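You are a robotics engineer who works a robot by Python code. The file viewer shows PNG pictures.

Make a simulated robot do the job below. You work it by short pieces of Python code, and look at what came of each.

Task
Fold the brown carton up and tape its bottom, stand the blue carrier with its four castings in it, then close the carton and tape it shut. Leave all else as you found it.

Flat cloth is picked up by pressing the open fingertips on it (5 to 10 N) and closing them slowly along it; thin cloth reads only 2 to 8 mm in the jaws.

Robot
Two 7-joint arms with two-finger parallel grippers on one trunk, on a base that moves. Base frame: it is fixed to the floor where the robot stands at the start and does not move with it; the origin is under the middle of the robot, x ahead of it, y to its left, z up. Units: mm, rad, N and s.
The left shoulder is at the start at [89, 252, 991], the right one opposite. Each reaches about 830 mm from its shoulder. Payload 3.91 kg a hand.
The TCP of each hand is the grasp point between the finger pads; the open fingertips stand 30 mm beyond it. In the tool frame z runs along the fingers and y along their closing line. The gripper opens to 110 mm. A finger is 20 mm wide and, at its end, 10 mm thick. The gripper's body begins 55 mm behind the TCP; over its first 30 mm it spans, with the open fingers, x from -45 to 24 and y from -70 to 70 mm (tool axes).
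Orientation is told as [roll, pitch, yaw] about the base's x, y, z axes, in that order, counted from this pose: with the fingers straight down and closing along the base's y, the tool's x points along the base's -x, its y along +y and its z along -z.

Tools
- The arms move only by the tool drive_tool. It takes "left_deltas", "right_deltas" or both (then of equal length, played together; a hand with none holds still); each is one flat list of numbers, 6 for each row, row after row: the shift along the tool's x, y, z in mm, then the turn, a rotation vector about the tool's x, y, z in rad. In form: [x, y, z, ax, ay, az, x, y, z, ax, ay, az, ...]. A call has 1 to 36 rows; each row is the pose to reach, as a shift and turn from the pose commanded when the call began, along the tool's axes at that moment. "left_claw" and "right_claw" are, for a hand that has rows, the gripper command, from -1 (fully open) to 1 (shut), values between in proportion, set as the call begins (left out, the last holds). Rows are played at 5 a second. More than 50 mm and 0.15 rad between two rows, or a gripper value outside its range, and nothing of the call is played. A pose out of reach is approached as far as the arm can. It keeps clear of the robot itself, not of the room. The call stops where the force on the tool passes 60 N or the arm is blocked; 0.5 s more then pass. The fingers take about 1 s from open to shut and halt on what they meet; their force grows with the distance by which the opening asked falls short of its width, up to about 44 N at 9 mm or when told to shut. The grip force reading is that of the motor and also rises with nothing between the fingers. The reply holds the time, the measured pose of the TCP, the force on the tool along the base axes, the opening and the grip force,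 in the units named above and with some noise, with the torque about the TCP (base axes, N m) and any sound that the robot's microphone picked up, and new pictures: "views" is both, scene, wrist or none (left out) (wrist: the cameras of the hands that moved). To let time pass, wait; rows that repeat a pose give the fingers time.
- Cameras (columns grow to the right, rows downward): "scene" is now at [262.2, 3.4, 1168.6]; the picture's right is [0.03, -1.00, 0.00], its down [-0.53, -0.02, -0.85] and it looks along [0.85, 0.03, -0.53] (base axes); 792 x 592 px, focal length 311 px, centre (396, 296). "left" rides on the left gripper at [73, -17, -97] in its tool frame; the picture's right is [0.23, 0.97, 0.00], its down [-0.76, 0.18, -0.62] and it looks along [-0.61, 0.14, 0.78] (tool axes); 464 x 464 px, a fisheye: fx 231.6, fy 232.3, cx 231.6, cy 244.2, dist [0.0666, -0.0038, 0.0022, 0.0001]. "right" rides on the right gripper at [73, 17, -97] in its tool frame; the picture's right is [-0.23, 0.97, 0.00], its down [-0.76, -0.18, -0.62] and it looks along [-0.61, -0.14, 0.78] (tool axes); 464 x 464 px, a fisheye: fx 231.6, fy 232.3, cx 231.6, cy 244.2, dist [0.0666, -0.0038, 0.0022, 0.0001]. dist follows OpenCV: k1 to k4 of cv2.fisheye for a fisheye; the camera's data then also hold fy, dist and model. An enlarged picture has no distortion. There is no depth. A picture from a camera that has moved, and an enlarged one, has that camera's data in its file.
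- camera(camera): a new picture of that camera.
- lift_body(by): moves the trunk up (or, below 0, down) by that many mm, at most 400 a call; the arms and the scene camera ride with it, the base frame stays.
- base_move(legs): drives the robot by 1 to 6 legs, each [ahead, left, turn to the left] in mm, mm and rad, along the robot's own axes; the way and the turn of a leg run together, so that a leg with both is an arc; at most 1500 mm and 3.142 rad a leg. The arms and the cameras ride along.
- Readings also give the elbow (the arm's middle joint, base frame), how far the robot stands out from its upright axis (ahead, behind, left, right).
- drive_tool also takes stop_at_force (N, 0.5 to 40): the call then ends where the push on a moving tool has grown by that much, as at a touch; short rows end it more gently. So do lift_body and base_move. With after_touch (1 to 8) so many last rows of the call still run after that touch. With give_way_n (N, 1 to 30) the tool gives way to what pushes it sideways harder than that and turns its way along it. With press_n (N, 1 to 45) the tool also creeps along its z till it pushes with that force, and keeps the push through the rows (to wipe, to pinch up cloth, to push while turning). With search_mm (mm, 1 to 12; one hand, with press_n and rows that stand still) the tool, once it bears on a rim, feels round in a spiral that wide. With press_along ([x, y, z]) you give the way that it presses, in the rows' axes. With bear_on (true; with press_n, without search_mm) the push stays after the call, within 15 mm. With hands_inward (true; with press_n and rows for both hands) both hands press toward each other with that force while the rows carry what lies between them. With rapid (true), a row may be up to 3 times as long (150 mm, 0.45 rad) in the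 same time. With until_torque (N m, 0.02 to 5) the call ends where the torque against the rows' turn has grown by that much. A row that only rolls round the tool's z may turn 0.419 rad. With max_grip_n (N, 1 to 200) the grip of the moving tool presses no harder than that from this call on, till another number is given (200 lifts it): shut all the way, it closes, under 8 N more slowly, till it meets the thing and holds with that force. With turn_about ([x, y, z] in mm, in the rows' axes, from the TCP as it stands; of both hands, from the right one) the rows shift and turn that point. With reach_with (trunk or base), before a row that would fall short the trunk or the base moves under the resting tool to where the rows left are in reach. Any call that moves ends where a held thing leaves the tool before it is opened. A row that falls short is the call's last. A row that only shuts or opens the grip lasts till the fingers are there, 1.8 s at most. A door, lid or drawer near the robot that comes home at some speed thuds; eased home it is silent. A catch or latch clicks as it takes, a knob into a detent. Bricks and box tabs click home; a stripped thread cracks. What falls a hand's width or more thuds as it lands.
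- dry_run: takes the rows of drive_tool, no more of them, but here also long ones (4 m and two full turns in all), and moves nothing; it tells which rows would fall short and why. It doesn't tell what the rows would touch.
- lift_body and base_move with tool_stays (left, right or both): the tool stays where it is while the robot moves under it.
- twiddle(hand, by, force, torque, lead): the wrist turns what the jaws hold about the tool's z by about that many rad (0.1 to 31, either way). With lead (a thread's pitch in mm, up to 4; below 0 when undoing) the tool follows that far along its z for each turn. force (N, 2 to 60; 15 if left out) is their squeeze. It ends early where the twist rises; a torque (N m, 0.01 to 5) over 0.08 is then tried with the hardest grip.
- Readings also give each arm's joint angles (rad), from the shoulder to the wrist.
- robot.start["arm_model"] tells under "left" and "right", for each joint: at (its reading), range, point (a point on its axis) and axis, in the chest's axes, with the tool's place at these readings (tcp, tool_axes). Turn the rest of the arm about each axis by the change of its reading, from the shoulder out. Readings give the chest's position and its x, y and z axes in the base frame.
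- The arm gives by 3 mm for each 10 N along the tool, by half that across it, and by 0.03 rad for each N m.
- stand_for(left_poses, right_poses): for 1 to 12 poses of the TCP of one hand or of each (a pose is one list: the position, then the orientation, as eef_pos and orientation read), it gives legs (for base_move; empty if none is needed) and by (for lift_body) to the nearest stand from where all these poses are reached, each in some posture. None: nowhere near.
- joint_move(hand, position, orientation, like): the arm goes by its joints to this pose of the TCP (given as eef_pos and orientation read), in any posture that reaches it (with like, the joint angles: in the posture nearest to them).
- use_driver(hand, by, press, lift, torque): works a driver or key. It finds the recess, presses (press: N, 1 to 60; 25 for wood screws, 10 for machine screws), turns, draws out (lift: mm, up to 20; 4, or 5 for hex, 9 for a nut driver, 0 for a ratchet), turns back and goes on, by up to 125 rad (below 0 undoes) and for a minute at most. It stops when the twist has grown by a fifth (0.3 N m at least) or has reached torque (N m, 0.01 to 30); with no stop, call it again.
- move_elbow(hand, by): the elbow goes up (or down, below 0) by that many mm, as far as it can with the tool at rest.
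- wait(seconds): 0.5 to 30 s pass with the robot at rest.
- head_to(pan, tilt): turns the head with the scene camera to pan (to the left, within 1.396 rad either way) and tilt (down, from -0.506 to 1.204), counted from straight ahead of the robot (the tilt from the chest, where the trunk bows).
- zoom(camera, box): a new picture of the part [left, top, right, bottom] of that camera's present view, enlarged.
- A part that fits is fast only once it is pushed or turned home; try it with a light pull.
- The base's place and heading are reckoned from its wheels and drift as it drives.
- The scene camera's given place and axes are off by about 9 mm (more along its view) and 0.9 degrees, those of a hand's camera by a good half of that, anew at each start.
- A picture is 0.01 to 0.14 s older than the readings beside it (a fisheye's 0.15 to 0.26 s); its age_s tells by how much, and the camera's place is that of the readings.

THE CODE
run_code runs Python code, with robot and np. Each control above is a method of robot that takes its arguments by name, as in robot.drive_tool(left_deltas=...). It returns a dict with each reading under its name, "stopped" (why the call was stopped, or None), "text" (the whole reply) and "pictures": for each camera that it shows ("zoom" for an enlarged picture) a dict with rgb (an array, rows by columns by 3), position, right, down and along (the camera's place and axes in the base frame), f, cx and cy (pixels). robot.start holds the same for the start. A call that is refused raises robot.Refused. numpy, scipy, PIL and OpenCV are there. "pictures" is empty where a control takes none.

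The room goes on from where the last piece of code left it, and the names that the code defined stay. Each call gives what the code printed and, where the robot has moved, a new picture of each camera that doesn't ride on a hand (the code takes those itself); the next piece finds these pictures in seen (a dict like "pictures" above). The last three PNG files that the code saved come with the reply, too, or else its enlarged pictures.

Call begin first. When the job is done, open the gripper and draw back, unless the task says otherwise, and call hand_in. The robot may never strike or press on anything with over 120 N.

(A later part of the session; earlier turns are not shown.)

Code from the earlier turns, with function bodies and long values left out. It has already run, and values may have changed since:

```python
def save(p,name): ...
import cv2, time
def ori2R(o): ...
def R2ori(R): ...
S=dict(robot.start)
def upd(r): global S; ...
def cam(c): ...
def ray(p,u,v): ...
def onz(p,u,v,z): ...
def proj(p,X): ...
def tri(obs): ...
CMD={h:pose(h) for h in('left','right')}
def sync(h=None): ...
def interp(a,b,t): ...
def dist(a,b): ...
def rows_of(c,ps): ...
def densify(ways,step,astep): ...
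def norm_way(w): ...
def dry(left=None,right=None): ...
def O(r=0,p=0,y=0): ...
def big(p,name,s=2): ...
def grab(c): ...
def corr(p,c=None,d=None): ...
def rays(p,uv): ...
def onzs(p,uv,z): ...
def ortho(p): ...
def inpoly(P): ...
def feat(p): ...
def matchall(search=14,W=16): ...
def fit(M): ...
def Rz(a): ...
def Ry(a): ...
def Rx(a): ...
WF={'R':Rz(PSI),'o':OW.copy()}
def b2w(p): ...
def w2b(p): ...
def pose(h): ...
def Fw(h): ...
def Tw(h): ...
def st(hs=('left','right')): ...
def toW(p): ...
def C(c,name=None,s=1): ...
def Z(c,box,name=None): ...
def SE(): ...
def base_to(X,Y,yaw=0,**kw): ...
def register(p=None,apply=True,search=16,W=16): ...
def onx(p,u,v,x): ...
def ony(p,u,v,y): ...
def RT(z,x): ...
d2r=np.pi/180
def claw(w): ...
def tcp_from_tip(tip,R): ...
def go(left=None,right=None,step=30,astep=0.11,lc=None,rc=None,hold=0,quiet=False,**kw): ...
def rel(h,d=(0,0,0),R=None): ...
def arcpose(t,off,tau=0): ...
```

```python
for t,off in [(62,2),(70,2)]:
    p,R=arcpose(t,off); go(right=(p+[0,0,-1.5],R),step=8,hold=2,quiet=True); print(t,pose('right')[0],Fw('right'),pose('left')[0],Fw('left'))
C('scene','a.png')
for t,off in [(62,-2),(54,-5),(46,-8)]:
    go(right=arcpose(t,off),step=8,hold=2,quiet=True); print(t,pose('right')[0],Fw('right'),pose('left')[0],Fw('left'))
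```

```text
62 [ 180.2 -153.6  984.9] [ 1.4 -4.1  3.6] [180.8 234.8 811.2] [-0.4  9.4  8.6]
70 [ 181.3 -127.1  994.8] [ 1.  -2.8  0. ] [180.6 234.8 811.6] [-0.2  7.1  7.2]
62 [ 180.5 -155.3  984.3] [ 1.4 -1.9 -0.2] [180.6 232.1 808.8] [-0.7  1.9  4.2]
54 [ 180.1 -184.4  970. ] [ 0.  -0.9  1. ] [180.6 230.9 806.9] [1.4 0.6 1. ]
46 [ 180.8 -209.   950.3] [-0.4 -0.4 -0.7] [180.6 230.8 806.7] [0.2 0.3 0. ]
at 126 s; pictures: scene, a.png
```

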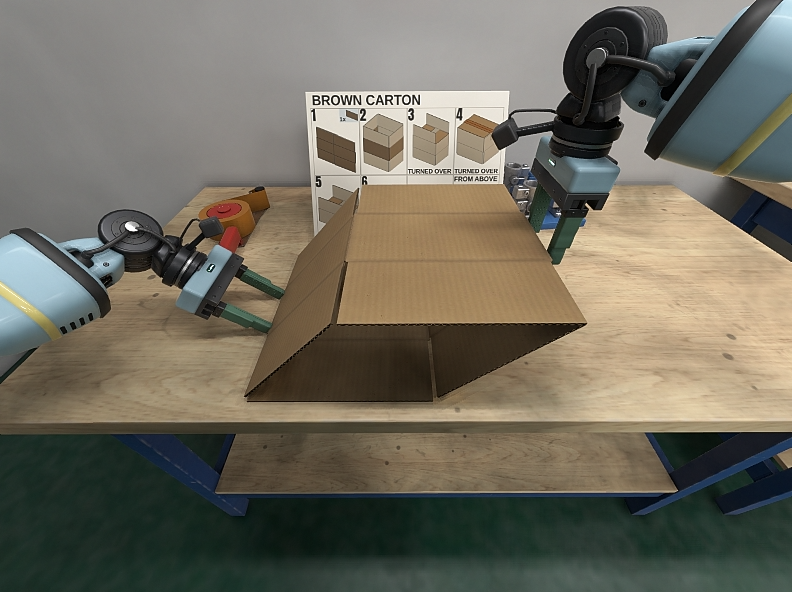

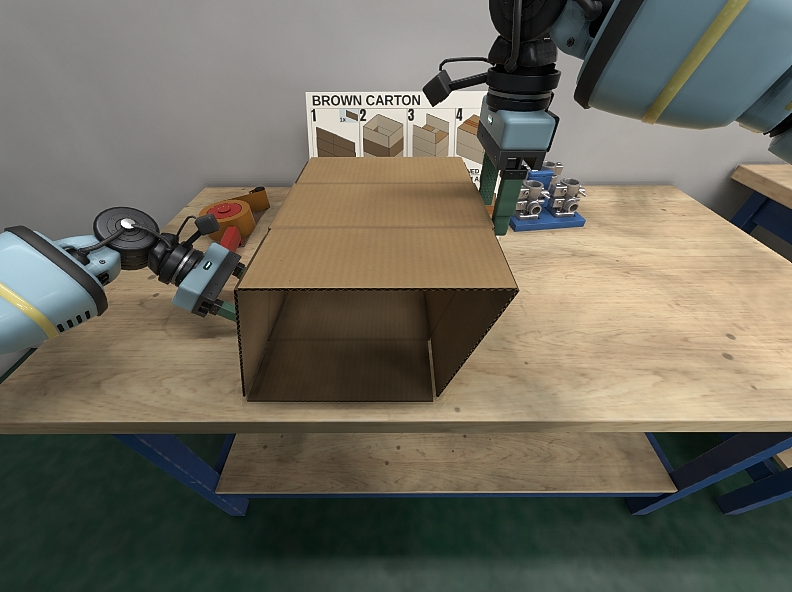

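```python
go(right=rel('right',[0,-35,-5]),step=8,hold=3)
sc=C('scene')
z1=Z('scene',[230,250,620,420],'a.png')
```

```text
right p [ 181.  -243.9  945.6] o [0.0, 0.01, -1.57] F [-0.5 -0.1  0.5] T [-0.05, -0.04, 0.0] w 69.4 g 0.0 elb [ -65. -421. 1077.] q [ 2.5  0.6 -1.6  1.3 -1.4  1.7 -0.9]
at 128 s; pictures: scene, a.png
```

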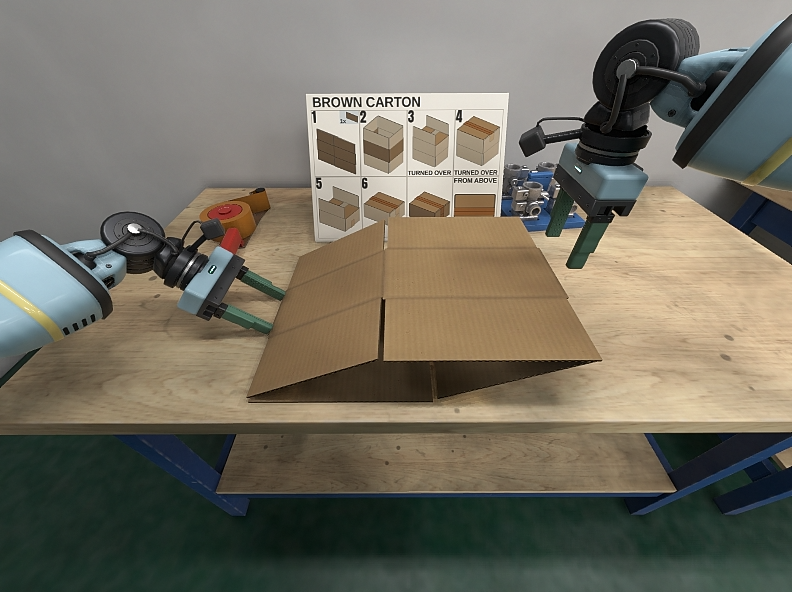

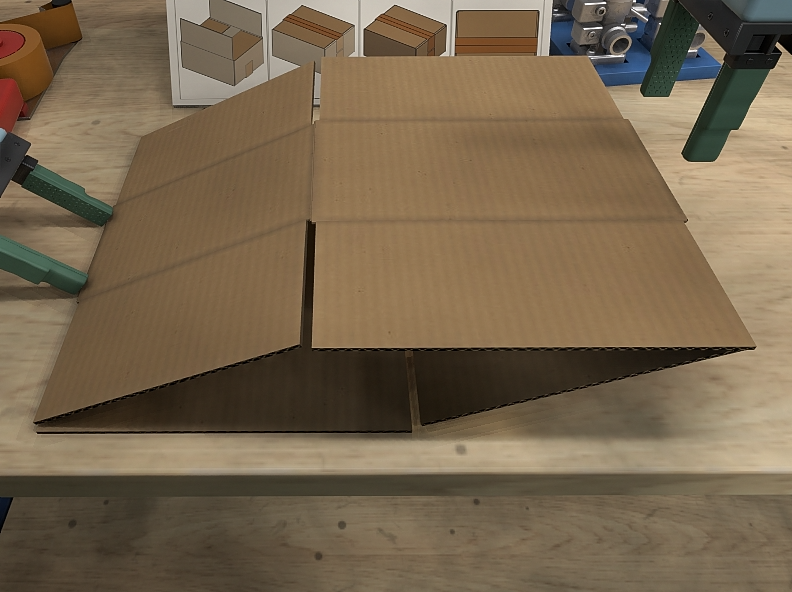

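```python
go(left=[rel('left',[0,25,8]),rel('left',[-20,50,140])],right=[rel('right',[0,-20,0]),rel('right',[-20,-60,10])])
r=base_to(-620,-20)
r=upd(robot.lift_body(by=150)); sync(); print(r['text'])
register()
```

```text
left p [160.4 281.8 947.8] o [0.0, 0.87, 1.57] F [-0.3 -0.3 -0.1] T [0.02, 0.03, -0.02] w 69.9 g 0.2 elb [-126.  505.  990.] q [ 2.1  1.  -1.2  1.4 -0.9  1.5 -1.1]
right p [ 161.2 -303.   955. ] o [0.0, 0.01, -1.57] F [-0.1 -0.5  0.4] T [0.02, -0.04, 0.02] w 69.4 g 0.0 elb [ -96. -462. 1076.] q [ 2.5  0.8 -1.6  1.4 -1.4  1.8 -0.9]
base [-623.9  -20.4    0. ] -0.006 None
clock: 133.6
left_eef_pos: [378.0, 121.9, 1096.0]
left_orientation: [0.001, 0.871, 1.761]
left_contact_force: [-0.6, 0.1, -0.4]
left_ft_torque: [0.0, -0.03, 0.03]
left_width: 69.9
left_grasp_force: 0.1
left_joint angles: [1.74, 0.798, -0.826, 1.197, -1.138, 1.665, -1.094]
left_elbow: [61.0, 252.2, 1106.0]
right_eef_pos: [487.0, -452.9, 1103.9]
right_orientation: [0.002, 0.008, -1.382]
right_contact_force: [-0.2, -0.3, -0.3]
right_ft_torque: [0.0, -0.01, 0.0]
right_width: 69.4
right_grasp_force: 0.1
right_joint angles: [2.117, 0.667, -1.292, 1.255, -1.593, 1.916, -0.981]
right_elbow: [258.6, -635.4, 1189.2]
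trunk travel left (down, up): [-413.0, 101.0]
robot x, y, heading: [-149.5, -269.6, 0.183]
stands out: [650.0, 285.0, 552.0, 510.0]
chest position: [-108.8, -259.9, 1159.8]
chest axes: [[0.8889, 0.1627, -0.4282], [-0.1801, 0.9837, 0.0], [0.4212, 0.0771, 0.9037]]
head pan, tilt: [0.0, 0.752]
register n 511 shift [1.7 2.2] mrad 1.2 res 0.4
at 134 s; pictures: scene
```

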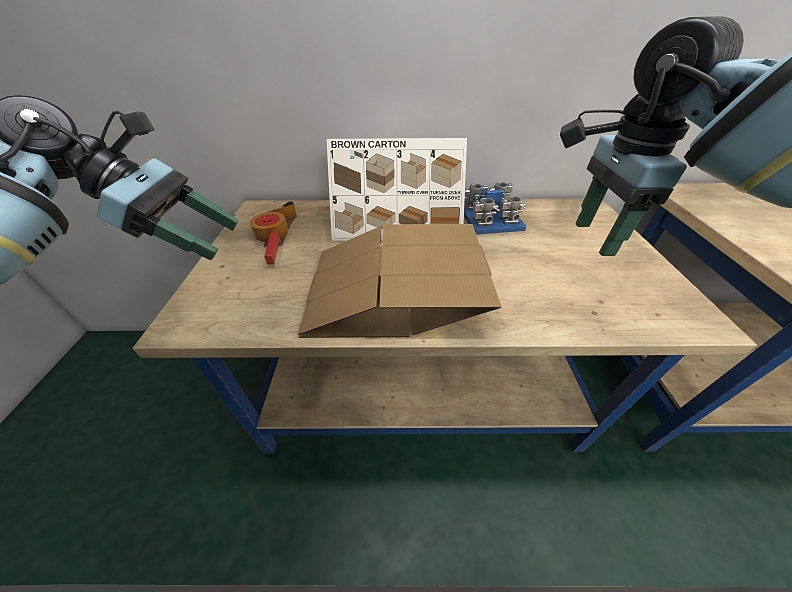

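```python
z1=Z('scene',[290,210,510,350],'a.png')
def Rflap(t,pitch=0):  # fingers forward, camera along the short flap toward its upper end
    return Ry(pitch*d2r)@RT([1,0,0],[0,-np.cos(t*d2r),np.sin(t*d2r)])
def pair(t,c,pitch=0,half=129.5):
    R=Rflap(t,pitch); c=np.array(c,float)
    return (c+[0,half,0],R),(c-[0,half,0],R)
seq=[pair(18,[-80,-20,900]),pair(18,[-40,-20,816]),pair(18,[35,-20,816]),pair(50,[35,-20,890]),pair(90,[35,-20,920]),pair(140,[35,-20,920]),pair(90,[35,-20,920]),pair(90,[35,-20,1050],30),pair(90,[35,-20,1120],60),pair(90,[35,-20,1120],90),pair(90,[170,-20,1090],90)]
dry(left=[s[0] for s in seq]); dry(right=[s[1] for s in seq]); st()
```

```text
left hand would fall short: row 1, 2, 3, 4, 5, 6, 7, 8, 9, 10, 11 (row 1: joint 5 at its end (1 is at the shoulder); short by 81.0 mm and 0.541 rad; no clear posture reaches the last pose from here; it does with the base 200.0 mm ahead and 0.0 to the left; with reach_with the robot looks for a place from which the rows are in reach)
right hand would fall short: row 11 (row 11: the arm is stretched; short by 132.0 mm and 0.0 rad; no clear posture reaches the last pose from here; it does with the base 200.0 mm ahead and 0.0 to the left; with reach_with the robot looks for a place from which the rows are in reach)
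left p [ -34.1  262.7 1096. ] o [0.0, 0.87, 1.57] F [-0.6  0.2 -0.4] T [-0.01, -0.03, 0.03] w 69.9 g 0.1 elb [-321.  451. 1106.] q [ 1.7  0.8 -0.8  1.2 -1.1  1.7 -1.1]
right p [ -35.8 -322.4 1103.9] o [0.0, 0.01, -1.57] F [-0.3 -0.3 -0.3] T [-0.0, -0.01, 0.0] w 69.4 g 0.1 elb [-295. -458. 1189.] q [ 2.1  0.7 -1.3  1.3 -1.6  1.9 -1. ]
at 134 s; pictures: scene, a.png
```

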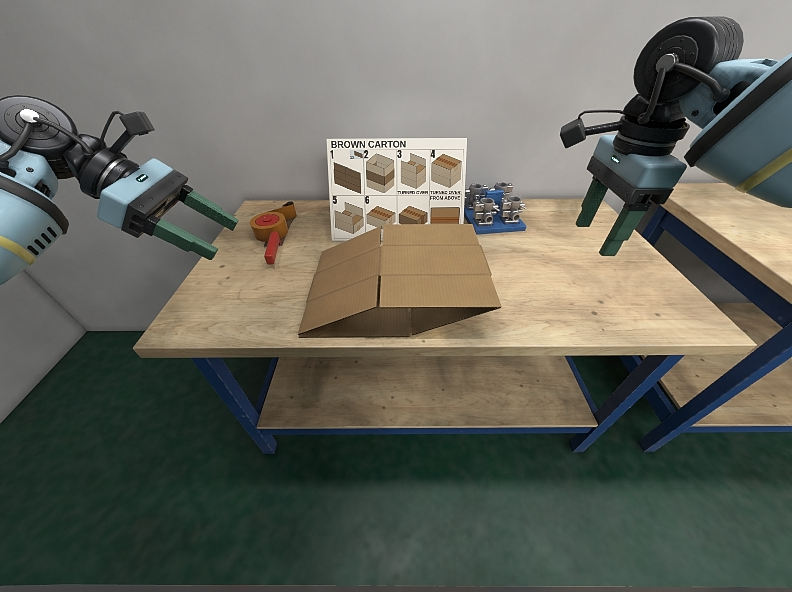

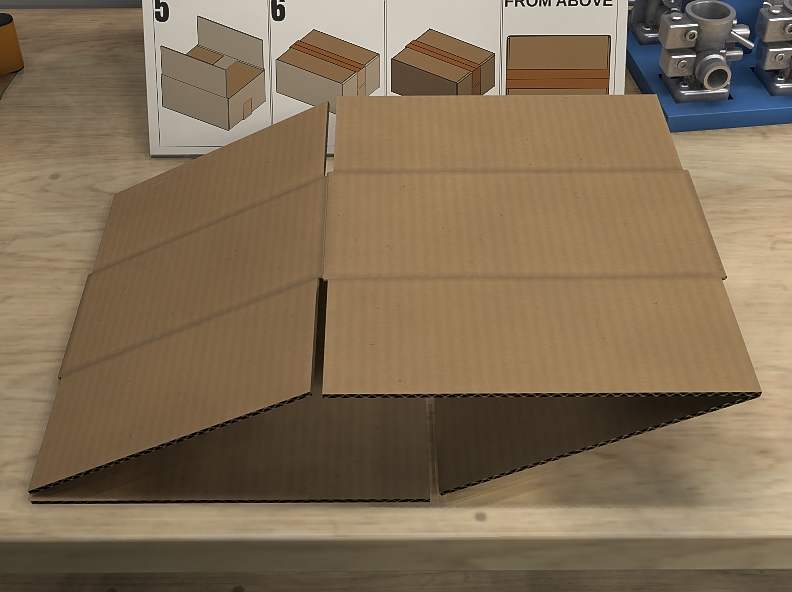

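```python
AM=robot.start['arm_model']
for h in AM:
    for k in ('at','range','point','axis','tcp','tool_axes'): AM[h][k]=np.array(AM[h][k],float)
    AM[h]['axis']/=np.linalg.norm(AM[h]['axis'],axis=1)[:,None]
def rod(a,t):
    K=np.array([[0,-a[2],a[1]],[a[2],0,-a[0]],[-a[1],a[0],0]]); return np.eye(3)+np.sin(t)*K+(1-np.cos(t))*K@K
def chest():
    return b2w(S['chest position']), WF['R'].T@np.array(S['chest axes']).T
def fk(h,q,ch=None):
    m=AM[h]; p,R=ch or chest(); pts=[];axs=[]
    for i in range(7):
        pts.append(p+R@m['point'][i]); axs.append(R@m['axis'][i])
        Ri=rod(m['axis'][i],q[i]-m['at'][i]); p=p+R@(m['point'][i]-Ri@m['point'][i]); R=R@Ri
    return p+R@m['tcp'],R@m['tool_axes'].T,np.array(pts),np.array(axs)
for h in('left','right'):
    p,R,pts,_=fk(h,S[h+'_joint angles']); print(p-pose(h)[0],dist((p,R),pose(h)),pts[3]-b2w(S[h+'_elbow']))
def ik(h,tgt,q0,ch=None,it=40,ns=0.05):
    q=np.array(q0,float); lo,hi=AM[h]['range'].T; lo=lo+0.03; hi=hi-0.03; mid=(lo+hi)/2; w=(hi-lo)/2; ch=ch or chest()
    for k in range(it):
        p,R,pts,ax=fk(h,q,ch)
        e=np.r_[(tgt[0]-p)/300,cv2.Rodrigues(tgt[1]@R.T)[0].ravel()]
        if k>3 and np.linalg.norm(e)<1e-3: break
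        J=np.vstack([np.cross(ax,p-pts).T/300,ax.T])
        u=(q-mid)/w; Wt=np.diag(np.maximum(1-u**6,0.02))
        Ji=Wt@J.T@np.linalg.inv(J@Wt@J.T+1e-3*np.eye(6))
        dq=Ji@e
        if k<6: dq+=(np.eye(7)-np.linalg.pinv(J)@J)@(-ns*6*u**5)
        dq*=min(1,0.3/max(abs(dq).max(),1e-9)); q=np.clip(q+dq,lo,hi)
    p,R,pts,ax=fk(h,q,ch); d,a=dist((p,R),tgt)
    return q,d,a,pts
def dense(ws,step=40,astep=0.15):
    out=[ws[0]]; idx=[0]
    for a,b in zip(ws[:-1],ws[1:]):
        d,an=dist(a,b); m=max(1,int(np.ceil(d/step)),int(np.ceil(an/astep)))
        out+=[interp(a,b,(j+1)/m) for j in range(m)]; idx.append(len(out)-1)
    return out,idx
def follow(h,ws,q0,ch=None,show=True):
    ws=norm_way(ws); ps,idx=dense(ws); q=q0; worst=0; log=[]; lo,hi=AM[h]['range'].T; marg=9; jump=0
    for i,t in enumerate(ps):
        q2,d,a,pts=ik(h,t,q,ch,it=60 if i==0 else 15)
        if i: jump=max(jump,abs(q2-q).max())
        q=q2; worst=max(worst,d+200*a); marg=min(marg,(q-lo).min(),(hi-q).min())
        if i in idx: log.append((q.copy(),d,a,pts[3],pts[5]))
    if show:
        for l in log: print('   q',l[0],'err',round(l[1]),round(l[2],2),'elb',l[3].round(),'wr',l[4].round())
    return worst,marg,jump,log
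def postures(h,ws,ch=None,n=24,top=3):
    rng=np.random.default_rng(0); lo,hi=AM[h]['range'].T; ws=norm_way(ws); res=[]; seenq=[]
    for k in range(n):
        q0=lo+(hi-lo)*rng.random(7); q0[:4]=np.array([1.5,0.6,-0.8,1.5])+rng.normal(size=4)*0.5
        q,d,a,_=ik(h,ws[0],q0,ch,it=80)
        if d>2 or a>0.02 or any(abs(q-s).max()<0.5 for s in seenq): continue
        seenq.append(q); res.append(follow(h,ws,q,ch,False))
    res.sort(key=lambda r:(r[0]>4)*r[0]-r[1]+r[2]*0.5)
    for r in res[:top]:
        print(h,'worst',round(r[0],1),'margin',round(r[1],2),'jump',round(r[2],2))
        for l in r[3]: print('   q',l[0],'err',round(l[1]),round(l[2],2),'elb',l[3].round())
    return res
def chest_at(X,Y,yaw=0,lift=163):
    x=np.interp(lift,[0,163,264],[73.5,41.7,15]); pt=np.interp(lift,[0,163,264],[0.632,0.435,0.3])
    return np.array([X,Y,0])+Rz(yaw)@np.array([x,0,1002.5+lift*0.965]),Rz(yaw)@Ry(pt)
ch=chest_at(-480,-20)
t0=time.time()
resL=postures('left',[s[0] for s in seq],ch,top=2); resR=postures('right',[s[1] for s in seq],ch,top=2); print(time.time()-t0)
```

```text
[-0.6  0.9 -0.8] (np.float64(1.3472240433693055), np.float64(0.0034236018964629864)) [ 3.3  1.7 -2.2]
[ 0.1  0.3 -0.6] (np.float64(0.6657289746749167), np.float64(0.0010151672784274065)) [ 1.2  0.2 -0.8]
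left worst 0.3 margin 0.19 jump 0.34
   q [ 1.2  0.7 -1.8  2.3 -0.9 -1.8 -2.7] err 0 0.0 elb [-223.  411.  949.]
   q [ 1.   0.6 -1.6  2.  -1.  -1.5 -2.6] err 0 0.0 elb [-267.  402.  908.]
   q [ 1.1  0.6 -1.6  1.8 -0.9 -1.4 -2.6] err 0 0.0 elb [-237.  388.  919.]
   q [ 1.1  0.6 -1.4  2.  -0.8 -1.3 -2.2] err 0 0.0 elb [-245.  403.  924.]
   q [ 0.9  0.6 -1.1  2.1 -0.8 -1.2 -1.7] err 0 0.0 elb [-276.  393.  896.]
   q [ 0.7  0.5 -0.9  2.1 -0.9 -1.  -1. ] err 0 0.0 elb [-329.  357.  855.]
   q [ 0.8  0.5 -1.   2.1 -0.9 -1.2 -1.8] err 0 0.0 elb [-297.  381.  879.]
   q [ 1.4  0.5 -1.   2.3  0.2 -1.8 -2. ] err 0 0.0 elb [-163.  377.  995.]
   q [ 2.2  0.6 -1.4  2.   1.3 -1.6 -1.8] err 0 0.0 elb [-140.  401. 1221.]
   q [ 2.3  0.5 -1.6  1.6  1.9 -1.7 -2. ] err 0 0.0 elb [-130.  364. 1250.]
   q [ 2.2  0.2 -1.6  0.8  1.7 -1.7 -2.5] err 0 0.0 elb [ -95.  258. 1224.]
left worst 0.3 margin 0.14 jump 0.34
   q [ 1.   0.7 -1.6  2.3 -1.  -1.6 -2.9] err 0 0.0 elb [-274.  418.  915.]
   q [ 0.9  0.6 -1.5  2.  -1.1 -1.4 -2.6] err 0 0.0 elb [-286.  402.  897.]
   q [ 1.1  0.6 -1.5  1.8 -1.  -1.3 -2.6] err 0 0.0 elb [-247.  388.  912.]
   q [ 1.1  0.6 -1.4  2.  -0.9 -1.3 -2.2] err 0 0.0 elb [-249.  402.  921.]
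   q [ 0.9  0.6 -1.1  2.1 -0.8 -1.2 -1.7] err 0 0.0 elb [-278.  392.  895.]
   q [ 0.7  0.4 -0.9  2.1 -0.9 -1.  -1.1] err 0 0.0 elb [-330.  356.  854.]
   q [ 0.8  0.5 -1.   2.1 -0.9 -1.2 -1.8] err 0 0.0 elb [-297.  380.  878.]
   q [ 1.4  0.5 -1.   2.3  0.2 -1.8 -2. ] err 0 0.0 elb [-163.  377.  995.]
   q [ 2.2  0.6 -1.4  2.   1.3 -1.6 -1.8] err 0 0.0 elb [-140.  401. 1221.]
   q [ 2.3  0.5 -1.6  1.6  1.9 -1.7 -2. ] err 0 0.0 elb [-130.  364. 1250.]
   q [ 2.2  0.2 -1.6  0.8  1.7 -1.7 -2.5] err 0 0.0 elb [ -95.  258. 1224.]
right worst 0.3 margin 0.19 jump 0.34
   q [ 1.1  0.7 -1.7  2.3 -1.  -1.7 -0.3] err 0 0.0 elb [-254. -457.  928.]
   q [ 0.8  0.6 -1.4  2.  -1.1 -1.3 -0.2] err 0 0.0 elb [-316. -439.  881.]
   q [ 0.8  0.5 -1.2  1.8 -1.1 -1.1 -0.2] err 0 0.0 elb [-295. -418.  878.]
   q [ 0.9  0.6 -1.1  2.  -0.9 -1.2 -1. ] err 0 0.0 elb [-287. -429.  888.]
   q [ 0.9  0.6 -1.1  2.1 -0.8 -1.2 -1.7] err 0 0.0 elb [-275. -433.  897.]
   q [ 1.1  0.6 -1.4  2.1 -0.8 -1.4 -2.4] err 0 0.0 elb [-231. -448.  940.]
   q [ 0.9  0.6 -1.1  2.1 -0.8 -1.2 -1.7] err 0 0.0 elb [-274. -434.  898.]
   q [ 1.4  0.5 -1.   2.3  0.2 -1.8 -2. ] err 0 0.0 elb [-163. -418.  996.]
   q [ 2.2  0.6 -1.4  2.   1.3 -1.6 -1.8] err 0 0.0 elb [-140. -441. 1221.]
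   q [ 2.3  0.5 -1.6  1.6  1.9 -1.7 -2.1] err 0 0.0 elb [-130. -404. 1251.]
   q [ 2.2  0.2 -1.6  0.8  1.7 -1.7 -2.5] err 0 0.0 elb [ -95. -298. 1224.]
right worst 0.3 margin 0.19 jump 0.34
   q [ 0.6  0.6 -1.2  2.3 -1.1 -1.3 -0.5] err 0 0.0 elb [-356. -445.  873.]
   q [ 0.6  0.5 -1.1  2.  -1.2 -1.1 -0.3] err 0 0.0 elb [-370. -422.  857.]
   q [ 0.7  0.5 -1.   1.8 -1.1 -1.  -0.3] err 0 0.0 elb [-331. -400.  856.]
   q [ 0.7  0.5 -1.   2.  -0.9 -1.1 -1. ] err 0 0.0 elb [-312. -415.  869.]
   q [ 0.8  0.6 -1.1  2.1 -0.9 -1.2 -1.8] err 0 0.0 elb [-288. -426.  886.]
   q [ 1.1  0.6 -1.4  2.1 -0.8 -1.4 -2.5] err 0 0.0 elb [-234. -448.  937.]
   q [ 0.9  0.6 -1.1  2.1 -0.8 -1.2 -1.7] err 0 0.0 elb [-275. -433.  897.]
   q [ 1.4  0.5 -1.   2.3  0.2 -1.8 -2. ] err 0 0.0 elb [-163. -417.  995.]
   q [ 2.2  0.6 -1.4  2.   1.3 -1.6 -1.8] err 0 0.0 elb [-140. -441. 1221.]
   q [ 2.3  0.5 -1.6  1.6  1.9 -1.7 -2.1] err 0 0.0 elb [-130. -404. 1251.]
   q [ 2.2  0.2 -1.6  0.8  1.7 -1.7 -2.5] err 0 0.0 elb [ -95. -298. 1224.]
2.9241065979003906
at 134 s; pictures: none, as the robot has not moved
```

```python
a=onz(z1,32,504,780); b=onz(z1,430,502.5,780); print(a,b)
x0=(a[0]+b[0])/2
for n,(u,v,dx) in dict(ABlo=(29,493,3),ABhi=(311,394,3),BC_l=(323,396,0),BC_r=(761,395,0),DClo=(441,494,3),DChi=(758,397,3)).items(): print(n,onx(z1,u,v,x0+dx))
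# pre-grip poses, to be taken before the base goes forward
preL=(np.array([-80-140,112,1000.]),Rflap(18)); preR=(np.array([-80-140,-148,1000.]),Rflap(18))
def jm(h,tgt,like=None):
    a=dict(hand=h,position=[float(x) for x in w2b(tgt[0])],orientation=[float(x) for x in R2ori(WF['R']@tgt[1])])
    if like is not None: a['like']=[float(x) for x in like]
    r=upd(robot.joint_move(**a)); upd(robot.wait(seconds=0.5)); sync(); st([h])
    if r['stopped']: print(r['stopped'])
    return r
preL=(np.array([-150,150,960.]),Rflap(18)); preR=(np.array([-150,-190,960.]),Rflap(18))
qL,d,an,_=ik('left',preL,resL[0][3][0][0]); print(qL,d,an)
qR,d,an,_=ik('right',preR,resR[0][3][0][0]); print(qR,d,an)
jm('left',preL,qL); jm('right',preR,qR)
```

```text
[ 14.  204.3 780. ] [ 12.6 -49.  780. ]
ABlo [ 16.3 204.9 788.1]
ABhi [ 16.3  22.3 875.2]
BC_l [ 13.3  15.2 876.5]
BC_r [  13.3 -238.4  874.5]
DClo [ 16.3 -56.1 783.9]
DChi [  16.3 -238.5  869.8]
[ 1.5  0.8 -1.7  2.3 -0.7 -1.6 -2.7] 0.0042173250811409265 1.1976171178925506e-05
[ 1.2  0.8 -1.4  2.3 -0.7 -1.5 -0.3] 0.07100265783215187 0.00017945113508745938
left p [-150.1  150.2  960.3] o [-1.57, 0.31, 1.57] F [-0.  -0.7 -0.1] T [0.0, -0.04, 0.03] w 69.9 g 0.0 elb [-361.  453. 1006.] q [ 1.4  0.8 -1.7  2.3 -0.7 -1.6 -2.7]
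right p [-150.5 -189.7  960.1] o [-1.57, 0.31, 1.57] F [0.5 0.9 1. ] T [-0.01, 0.01, -0.01] w 69.4 g 0.1 elb [-405. -487.  960.] q [ 1.1  0.8 -1.4  2.3 -0.7 -1.4 -0.4]
at 146 s; pictures: scene
```

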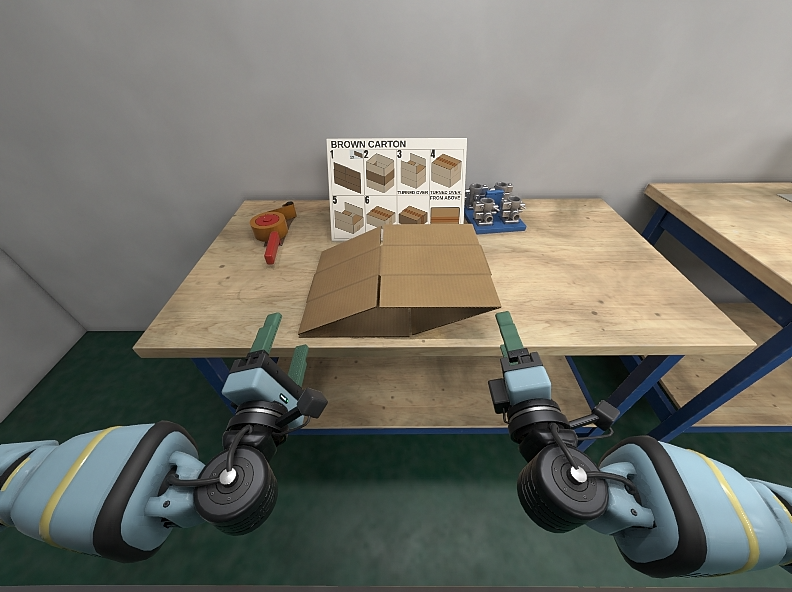

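```python
R=Rflap(25.5)
go(left=([-140,113.6,832],R),right=([-140,-147.3,827],R),lc=claw(26),rc=claw(26))
r=base_to(-520,-20); register()
go(left=([-30,113.6,832],R),right=([-30,-147.3,827],R),step=10,hold=2)
pl=C('left','a.png',2); pr=C('right','b.png',2)
```

```text
off right 3.1 0.005
left p [-139.7  111.9  832. ] o [-1.57, 0.45, 1.56] F [-0.1  0.8 -1.2] T [0.02, -0.0, -0.01] w 25.7 g 0.1 elb [-363.  399.  942.] q [ 1.2  0.6 -1.7  1.9 -0.9 -1.5 -2.4]
right p [-138.3 -145.4  828.7] o [-1.57, 0.44, 1.57] F [ 0.5 -0.3  0.6] T [-0.01, -0.02, 0.03] w 26.3 g 0.1 elb [-402. -431.  907.] q [ 1.   0.6 -1.5  1.9 -1.  -1.4 -0.3]
base [-520.7  -20.5    0. ] -0.002 None
register n 622 shift [-0.9  0.4] mrad 2.2 res 0.35
left p [-29.8 113.1 832.2] o [-1.58, 0.45, 1.57] F [-0.5  0.6  0.2] T [-0.04, 0.04, 0.0] w 25.7 g 0.1 elb [-253.  401.  946.] q [ 1.2  0.6 -1.7  1.9 -0.9 -1.5 -2.4]
right p [ -29.5 -149.1  827.9] o [-1.57, 0.44, 1.57] F [ 0.7 -1.9  0.1] T [-0.03, 0.01, 0.01] w 26.3 g 0.1 elb [-300. -435.  911.] q [ 1.   0.6 -1.5  1.9 -1.  -1.4 -0.2]
at 151 s; pictures: scene, a.png, b.png
```

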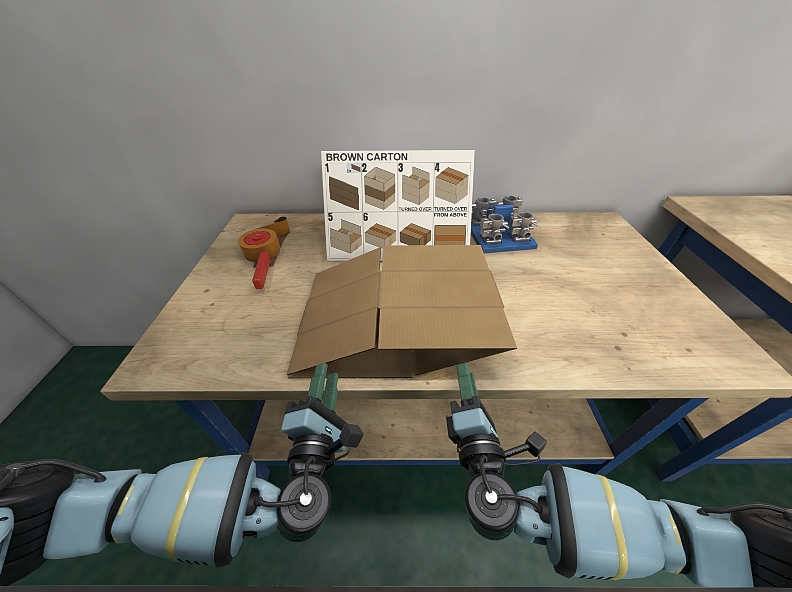

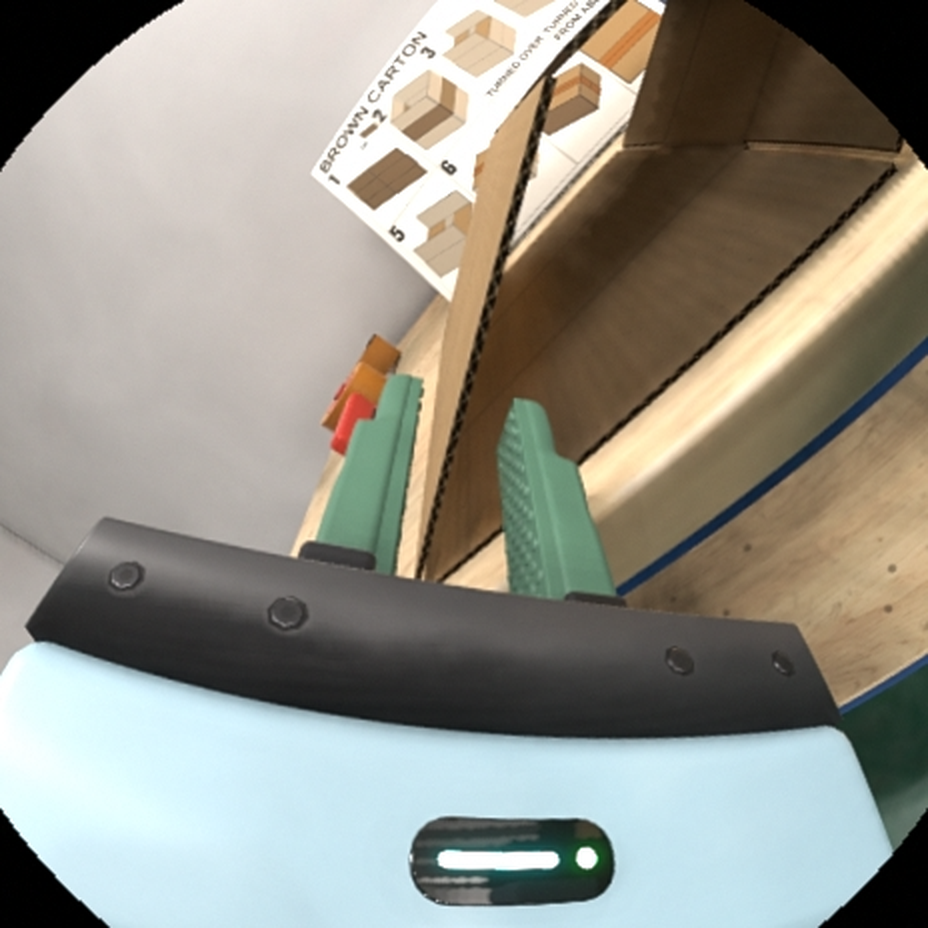

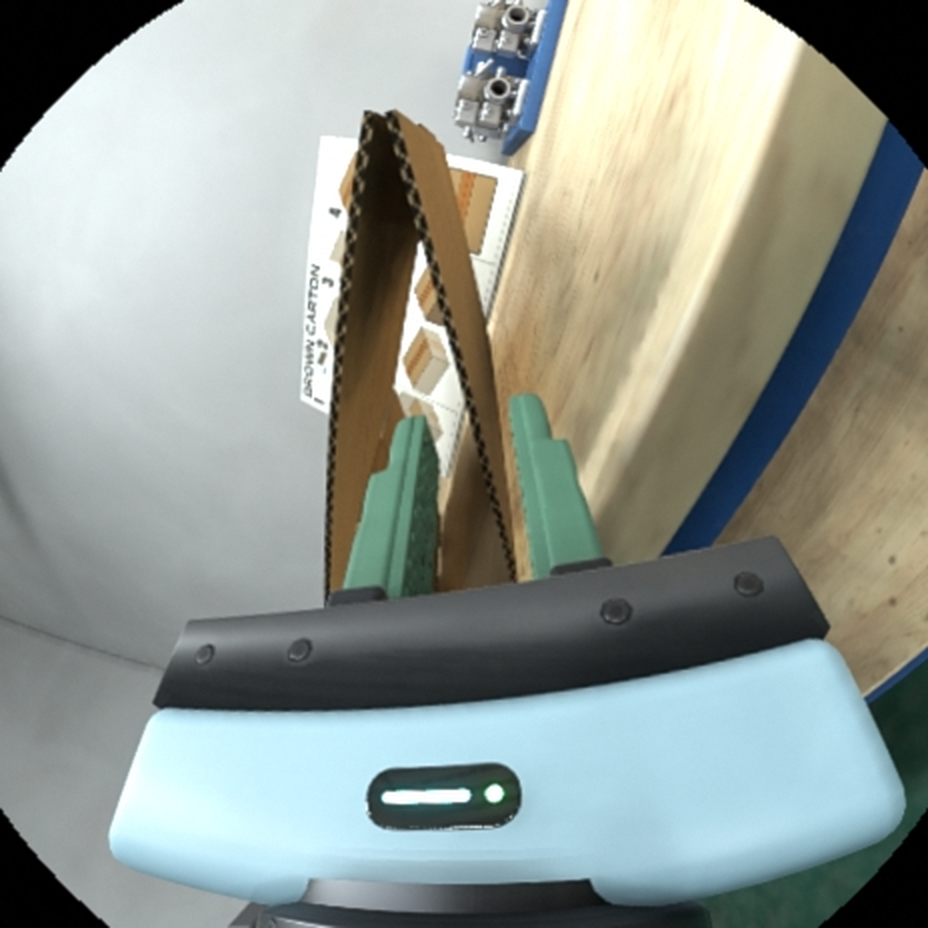

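```python
r=base_to(-490,-20)
go(left=([38,113.2,832.5],R),right=([38,-147.3,826.5],R),step=5,stop_at_force=8)
go(left=rel('left'),right=rel('right'),lc=1,rc=1,hold=6)
```

```text
base [-487.8  -17.2    0. ] -0.006 None
left p [ 37.8 112.4 831.2] o [-1.57, 0.45, 1.57] F [-0.   0.3 -0.4] T [-0.03, -0.04, -0.01] w 25.7 g 0.1 elb [-215.  390.  948.] q [ 1.3  0.6 -1.7  1.8 -0.8 -1.4 -2.4]
right p [  39.2 -147.3  825.7] o [-1.57, 0.44, 1.57] F [ 0.3  0.1 -0.1] T [0.01, -0.03, -0.04] w 26.3 g 0.0 elb [-255. -422.  913.] q [ 1.1  0.6 -1.5  1.8 -0.9 -1.3 -0.2]
left p [ 37.8 112.3 831.1] o [-1.57, 0.45, 1.57] F [-0.3 -0.8 -0.2] T [0.06, 0.04, -0.06] w 2.5 g 43.9 elb [-215.  390.  948.] q [ 1.3  0.6 -1.7  1.8 -0.8 -1.4 -2.4]
right p [  40.3 -145.6  826.2] o [-1.57, 0.44, 1.57] F [1.  1.3 2. ] T [0.01, -0.04, 0.01] w 3.2 g 43.7 elb [-255. -422.  913.] q [ 1.1  0.6 -1.5  1.8 -0.9 -1.3 -0.2]
at 157 s; pictures: scene
```

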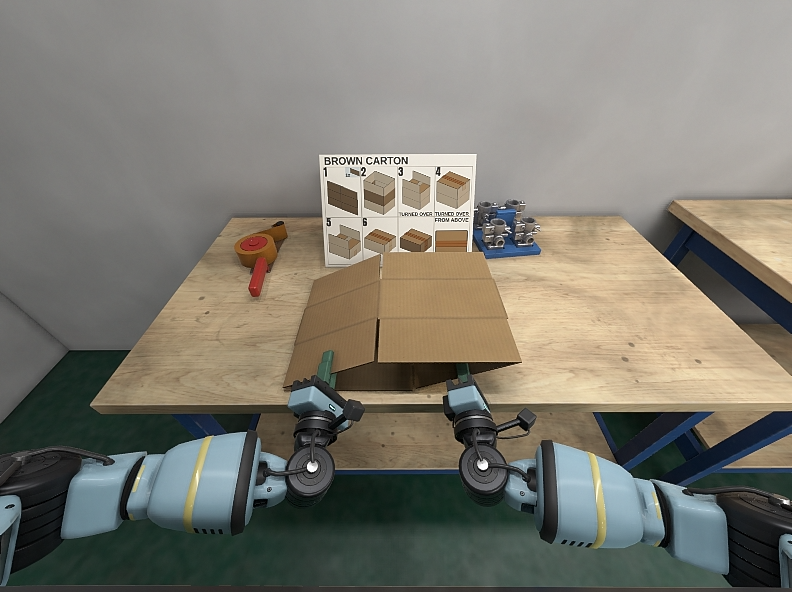

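```python
def pair2(t,c,pitch=0):
    R=Rflap(t,pitch); c=np.array(c,float); s=Ry(pitch*d2r)@np.array([0,255+3*np.sin(t*d2r),5*np.cos(t*d2r)])/2
    return (c+s,R),(c-s,R)
def go2(ps,**kw): return go(left=[p[0] for p in ps],right=[p[1] for p in ps],**kw)
go2([pair2(25.5,[38,-17,850])],step=8)
for t in (45,70,90):
    go2([pair2(t,[38,-17,810+104*np.sin(t*d2r)])],step=10,astep=0.05,hold=2)
```

```text
left p [ 37.8 112.4 851.9] o [-1.57, 0.45, 1.57] F [-0.   4.7 -1.1] T [-0.11, -0.05, 0.06] w 2.5 g 43.9 elb [-215.  396.  953.] q [ 1.3  0.6 -1.7  1.9 -0.8 -1.4 -2.4]
right p [  38.9 -145.5  846.2] o [-1.56, 0.45, 1.57] F [-0.4 -4.9 -0.6] T [0.03, 0.29, 0.05] w 3.2 g 44.1 elb [-248. -427.  920.] q [ 1.1  0.6 -1.5  1.9 -0.9 -1.3 -0.3]
left p [ 38.3 113.2 885.9] o [-1.57, 0.78, 1.58] F [-0.2  4.2 -0.3] T [-0.01, -0.02, 0.25] w 2.5 g 43.9 elb [-221.  405.  955.] q [ 1.3  0.6 -1.6  2.  -0.8 -1.4 -2.2]
right p [  39.9 -147.2  881.2] o [-1.56, 0.79, 1.58] F [-0.3 -4.6 -1. ] T [0.06, 0.27, -0.11] w 3.2 g 44.0 elb [-233. -439.  940.] q [ 1.2  0.6 -1.5  2.  -0.8 -1.4 -0.7]
left p [ 37.9 112.  907. ] o [-1.56, 1.21, 1.59] F [ 0.9  3.9 -2.2] T [0.08, -0.04, 0.26] w 2.5 g 44.0 elb [-231.  408.  946.] q [ 1.2  0.6 -1.5  2.  -0.8 -1.4 -1.9]
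right p [  40.  -147.3  906.9] o [-1.54, 1.22, 1.59] F [ 0.4 -3.9  0.3] T [0.16, 0.28, -0.27] w 3.2 g 44.3 elb [-217. -444.  964.] q [ 1.3  0.6 -1.6  2.  -0.7 -1.4 -1.1]
left p [ 37.8 113.8 912.4] o [-1.13, 1.56, 2.02] F [ 0.   5.3 -1.5] T [0.04, 0.17, 0.4] w 2.5 g 43.9 elb [-239.  406.  936.] q [ 1.1  0.6 -1.4  2.1 -0.8 -1.4 -1.6]
right p [  41.3 -147.4  913.5] o [-0.91, 1.56, 2.22] F [ 0.1 -4.4 -0.1] T [0.24, 0.06, -0.41] w 3.2 g 43.8 elb [-200. -440.  981.] q [ 1.4  0.6 -1.7  2.  -0.7 -1.5 -1.4]
at 166 s; pictures: scene
```

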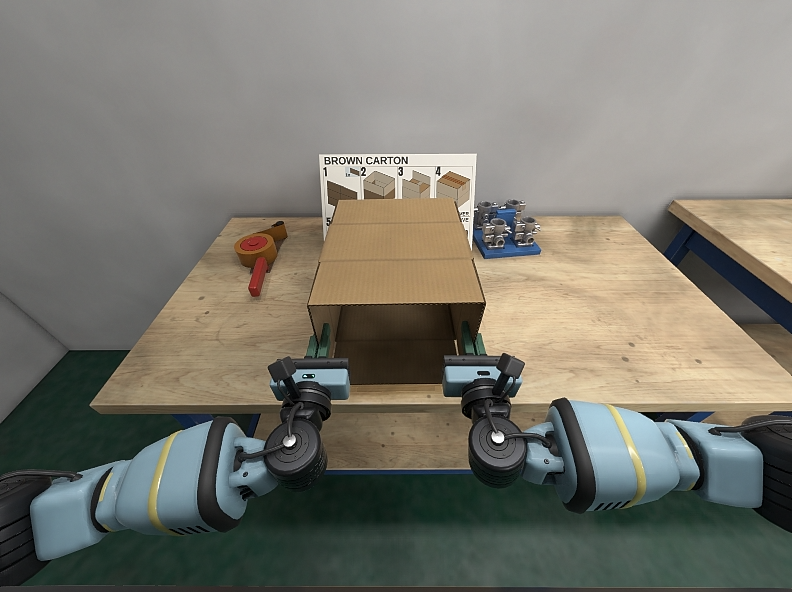

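```python
def pair2(t,c,pitch=0):
    R=Rflap(t,pitch); c=np.array(c,float); s=Ry(pitch*d2r)@np.array([0,259+3*np.sin(t*d2r),3*np.cos(t*d2r)])/2
    return (c+s,R),(c-s,R)
def tq(t):
    upd(robot.wait(seconds=1.0)); print(t,'Tx',np.round([Tw('left')[0],Tw('right')[0],Tw('left')[0]+Tw('right')[0]],2).tolist(),Fw('left'),Fw('right'))
for t in (90,105,120,135):
    go2([pair2(t,[38,-17,920])],step=10,astep=0.05,quiet=True); tq(t)
C('scene','a.png'); tq(135); tq(135)
for t in (120,105,90):
    go2([pair2(t,[38,-17,920])],step=10,astep=0.05,quiet=True); tq(t)
```

```text
90 Tx [0.09, 0.2, 0.29] [-0.8  2.4 -1. ] [-0.2 -2.8  0.2]
105 Tx [0.06, 0.15, 0.2] [-0.6  2.3 -0.5] [ 0.2 -3.2  0.3]
120 Tx [0.12, 0.14, 0.26] [-1.5  3.7 -2.1] [-0.1 -3.6  0.4]
135 Tx [0.09, 0.17, 0.26] [-0.1  5.6 -2.4] [ 1.  -5.5  0.6]
135 Tx [0.04, 0.21, 0.25] [-0.   5.1 -2.5] [-0.4 -5.   0.1]
135 Tx [0.09, 0.18, 0.27] [-0.1  5.9 -2.3] [ 0.3 -5.4  0.9]
120 Tx [0.03, 0.04, 0.07] [ 0.3  2.6 -1.3] [-0.1 -3.6 -0.4]
105 Tx [0.02, 0.04, 0.06] [-0.2  4.1 -2.1] [-0.2 -3.5 -0.7]
90 Tx [-0.09, 0.02, -0.07] [-0.3  4.2 -0.3] [ 1.  -3.4 -1.6]
at 187 s; pictures: scene, a.png
```

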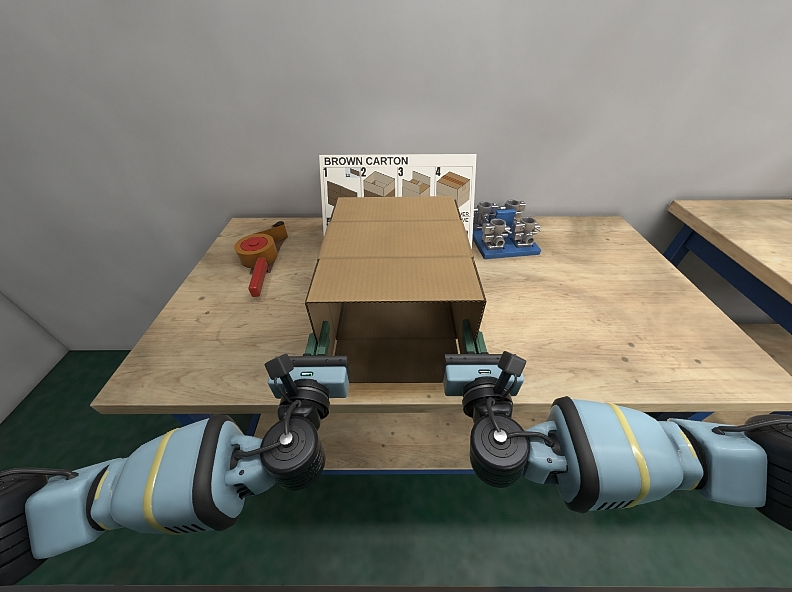

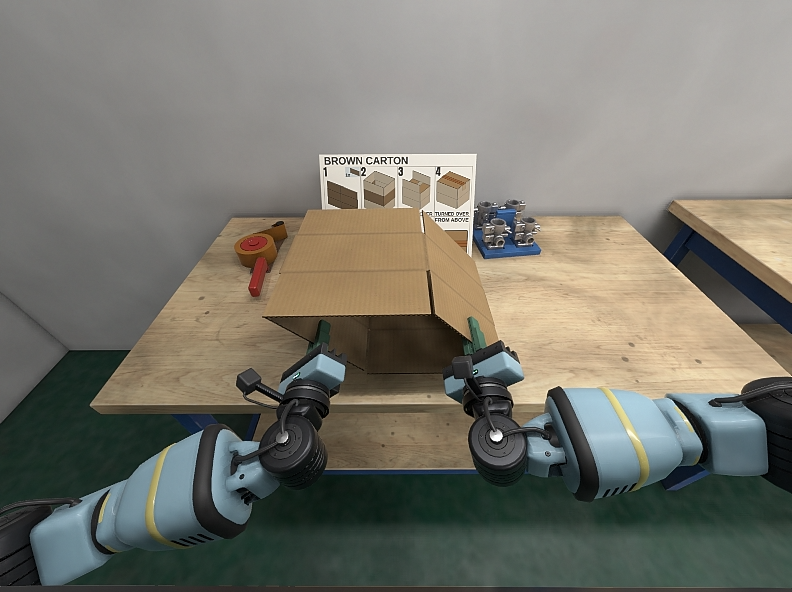

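```python
def pair2(t,c,pitch=0):
    R=Rflap(t,pitch); c=np.array(c,float); s=Ry(pitch*d2r)@np.array([0,261+3*np.sin(t*d2r),3*np.cos(t*d2r)])/2
    return (c+s,R),(c-s,R)
seq=[pair2(90,[38+ph*0.4,-17,780+35+303*np.sin(min(ph,72)*d2r)+105*np.cos(min(ph,72)*d2r)],ph) for ph in range(0,91,10)]
print([s[0][0] for s in seq])
dry(left=[s[0] for s in seq],right=[s[1] for s in seq])
```

```text
[array([ 38., 115., 920.]), array([ 42., 115., 971.]), array([  46. ,  115. , 1017.3]), array([  50. ,  115. , 1057.4]), array([  54. ,  115. , 1090.2]), array([  58. ,  115. , 1114.6]), array([  62. ,  115. , 1129.9]), array([  66. ,  115. , 1135.6]), array([  70. ,  115. , 1135.6]), array([  74. ,  115. , 1135.6])]
every row is in reach
at 187 s; pictures: scene
```

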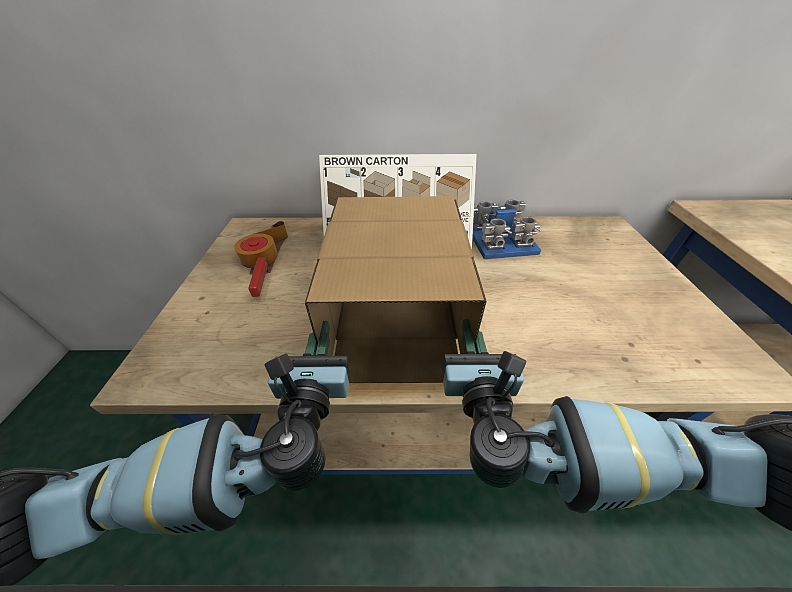

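```python
go2(seq[:5],step=14,astep=0.05); C('scene','a.png')
go2(seq[5:],step=14,astep=0.05)
```

```text
left p [  54.1  115.8 1091.3] o [-0.0, 0.87, -3.14] F [-0.5  3.3  0.5] T [0.06, 0.04, 0.21] w 2.5 g 44.1 elb [-143.  371. 1051.] q [ 1.6  0.5 -0.9  2.1  0.6 -1.9 -2.1]
right p [  53.9 -147.3 1091.2] o [0.01, 0.87, -3.13] F [-0.3 -2.4 -0.9] T [-0.12, 0.15, -0.19] w 3.2 g 43.8 elb [-142. -433. 1110.] q [ 1.8  0.6 -1.2  2.1  0.7 -1.7 -1.9]
left p [  73.2  115.4 1135.8] o [-0.01, 0.0, -3.14] F [ 0.5  3.3 -0.7] T [0.31, 0.05, 0.09] w 2.5 g 43.9 elb [-118.  336. 1224.] q [ 2.2  0.4 -1.4  1.3  1.7 -1.9 -2.2]
right p [  74.1 -146.5 1135.7] o [0.01, 0.0, -3.14] F [-0.3 -3.7 -0.5] T [-0.33, -0.02, 0.02] w 3.2 g 43.9 elb [-124. -367. 1236.] q [ 2.3  0.4 -1.4  1.3  1.7 -1.9 -2.2]
at 196 s; pictures: scene, a.png
```

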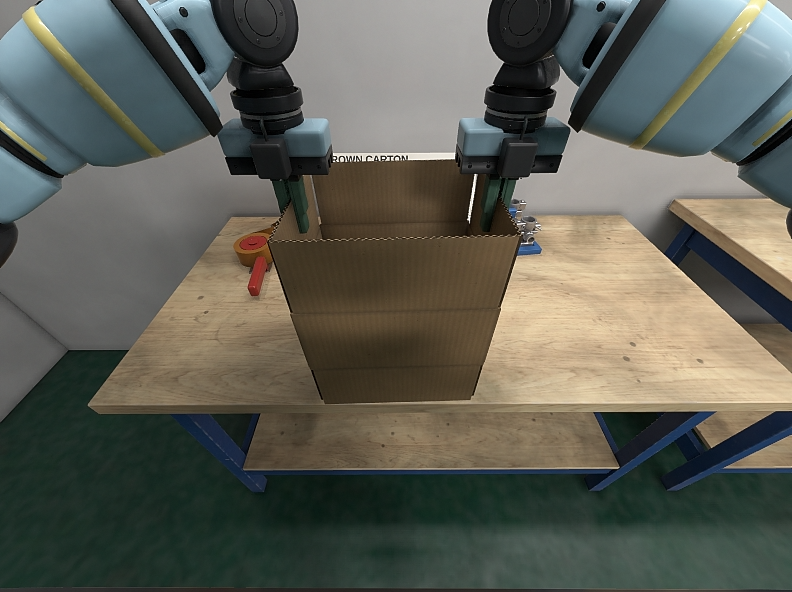

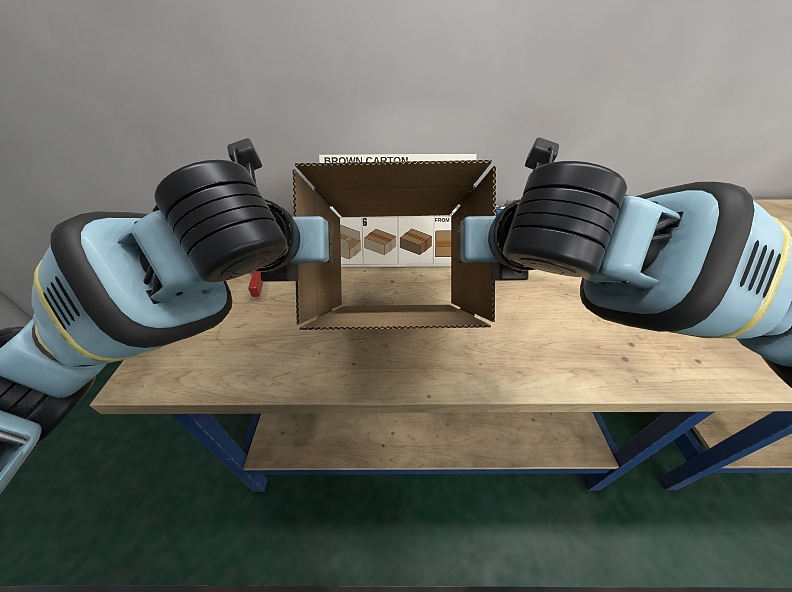

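```python
r=base_to(-400,-17); register(); st()
go2([pair2(90,[180,-17,1100],90)],step=12)
r=go2([pair2(90,[180,-17,1072],90)],step=3,stop_at_force=3)
```

```text
base [-407.2  -21.4    0. ] -0.015 None
register n 576 shift [-0.   0.2] mrad 0.1 res 0.25
left p [ 157.2  114.8 1136.9] o [-0.0, 0.0, -3.14] F [ 0.3  3.5 -0.2] T [0.26, -0.0, 0.05] w 2.5 g 44.0 elb [ -32.  331. 1224.] q [ 2.2  0.4 -1.4  1.3  1.7 -1.9 -2.2]
right p [ 160.1 -147.3 1136.2] o [0.0, 0.0, -3.14] F [ 0.2 -3.6 -0.3] T [-0.29, -0.02, 0.04] w 3.2 g 43.4 elb [ -36. -367. 1235.] q [ 2.3  0.4 -1.4  1.3  1.7 -1.9 -2.2]
left p [ 180.2  115.  1100.2] o [0.0, -0.0, 3.14] F [ 0.2  1.3 -0.2] T [0.11, 0.02, 0.06] w 2.5 g 43.6 elb [ -29.  332. 1211.] q [ 2.2  0.4 -1.4  1.3  1.7 -1.8 -2.3]
right p [ 180.5 -149.5 1098.6] o [-0.0, -0.0, 3.14] F [-1.  -0.8 -1.2] T [-0.15, 0.03, 0.03] w 3.2 g 44.4 elb [ -32. -363. 1216.] q [ 2.2  0.4 -1.4  1.2  1.7 -1.8 -2.3]
  off left 18.4 0.002
  off right 17.0 0.003
STOPPED stopped in row 5 (left hand): the force on the tool changed by as much as was asked; the commanded pose now li
left p [ 181.1  114.8 1090.4] o [-0.0, 0.0, 3.14] F [0.2 1.9 0.3] T [0.12, -0.01, -0.01] w 2.5 g 43.8 elb [ -29.  328. 1210.] q [ 2.2  0.4 -1.4  1.3  1.6 -1.8 -2.2]
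right p [ 180.  -147.4 1088.9] o [0.0, 0.0, 3.14] F [ 0.8 -2.9 -0.1] T [-0.24, -0.01, 0.0] w 3.2 g 43.6 elb [ -30. -365. 1210.] q [ 2.2  0.4 -1.4  1.2  1.7 -1.8 -2.2]
at 201 s; pictures: scene
```

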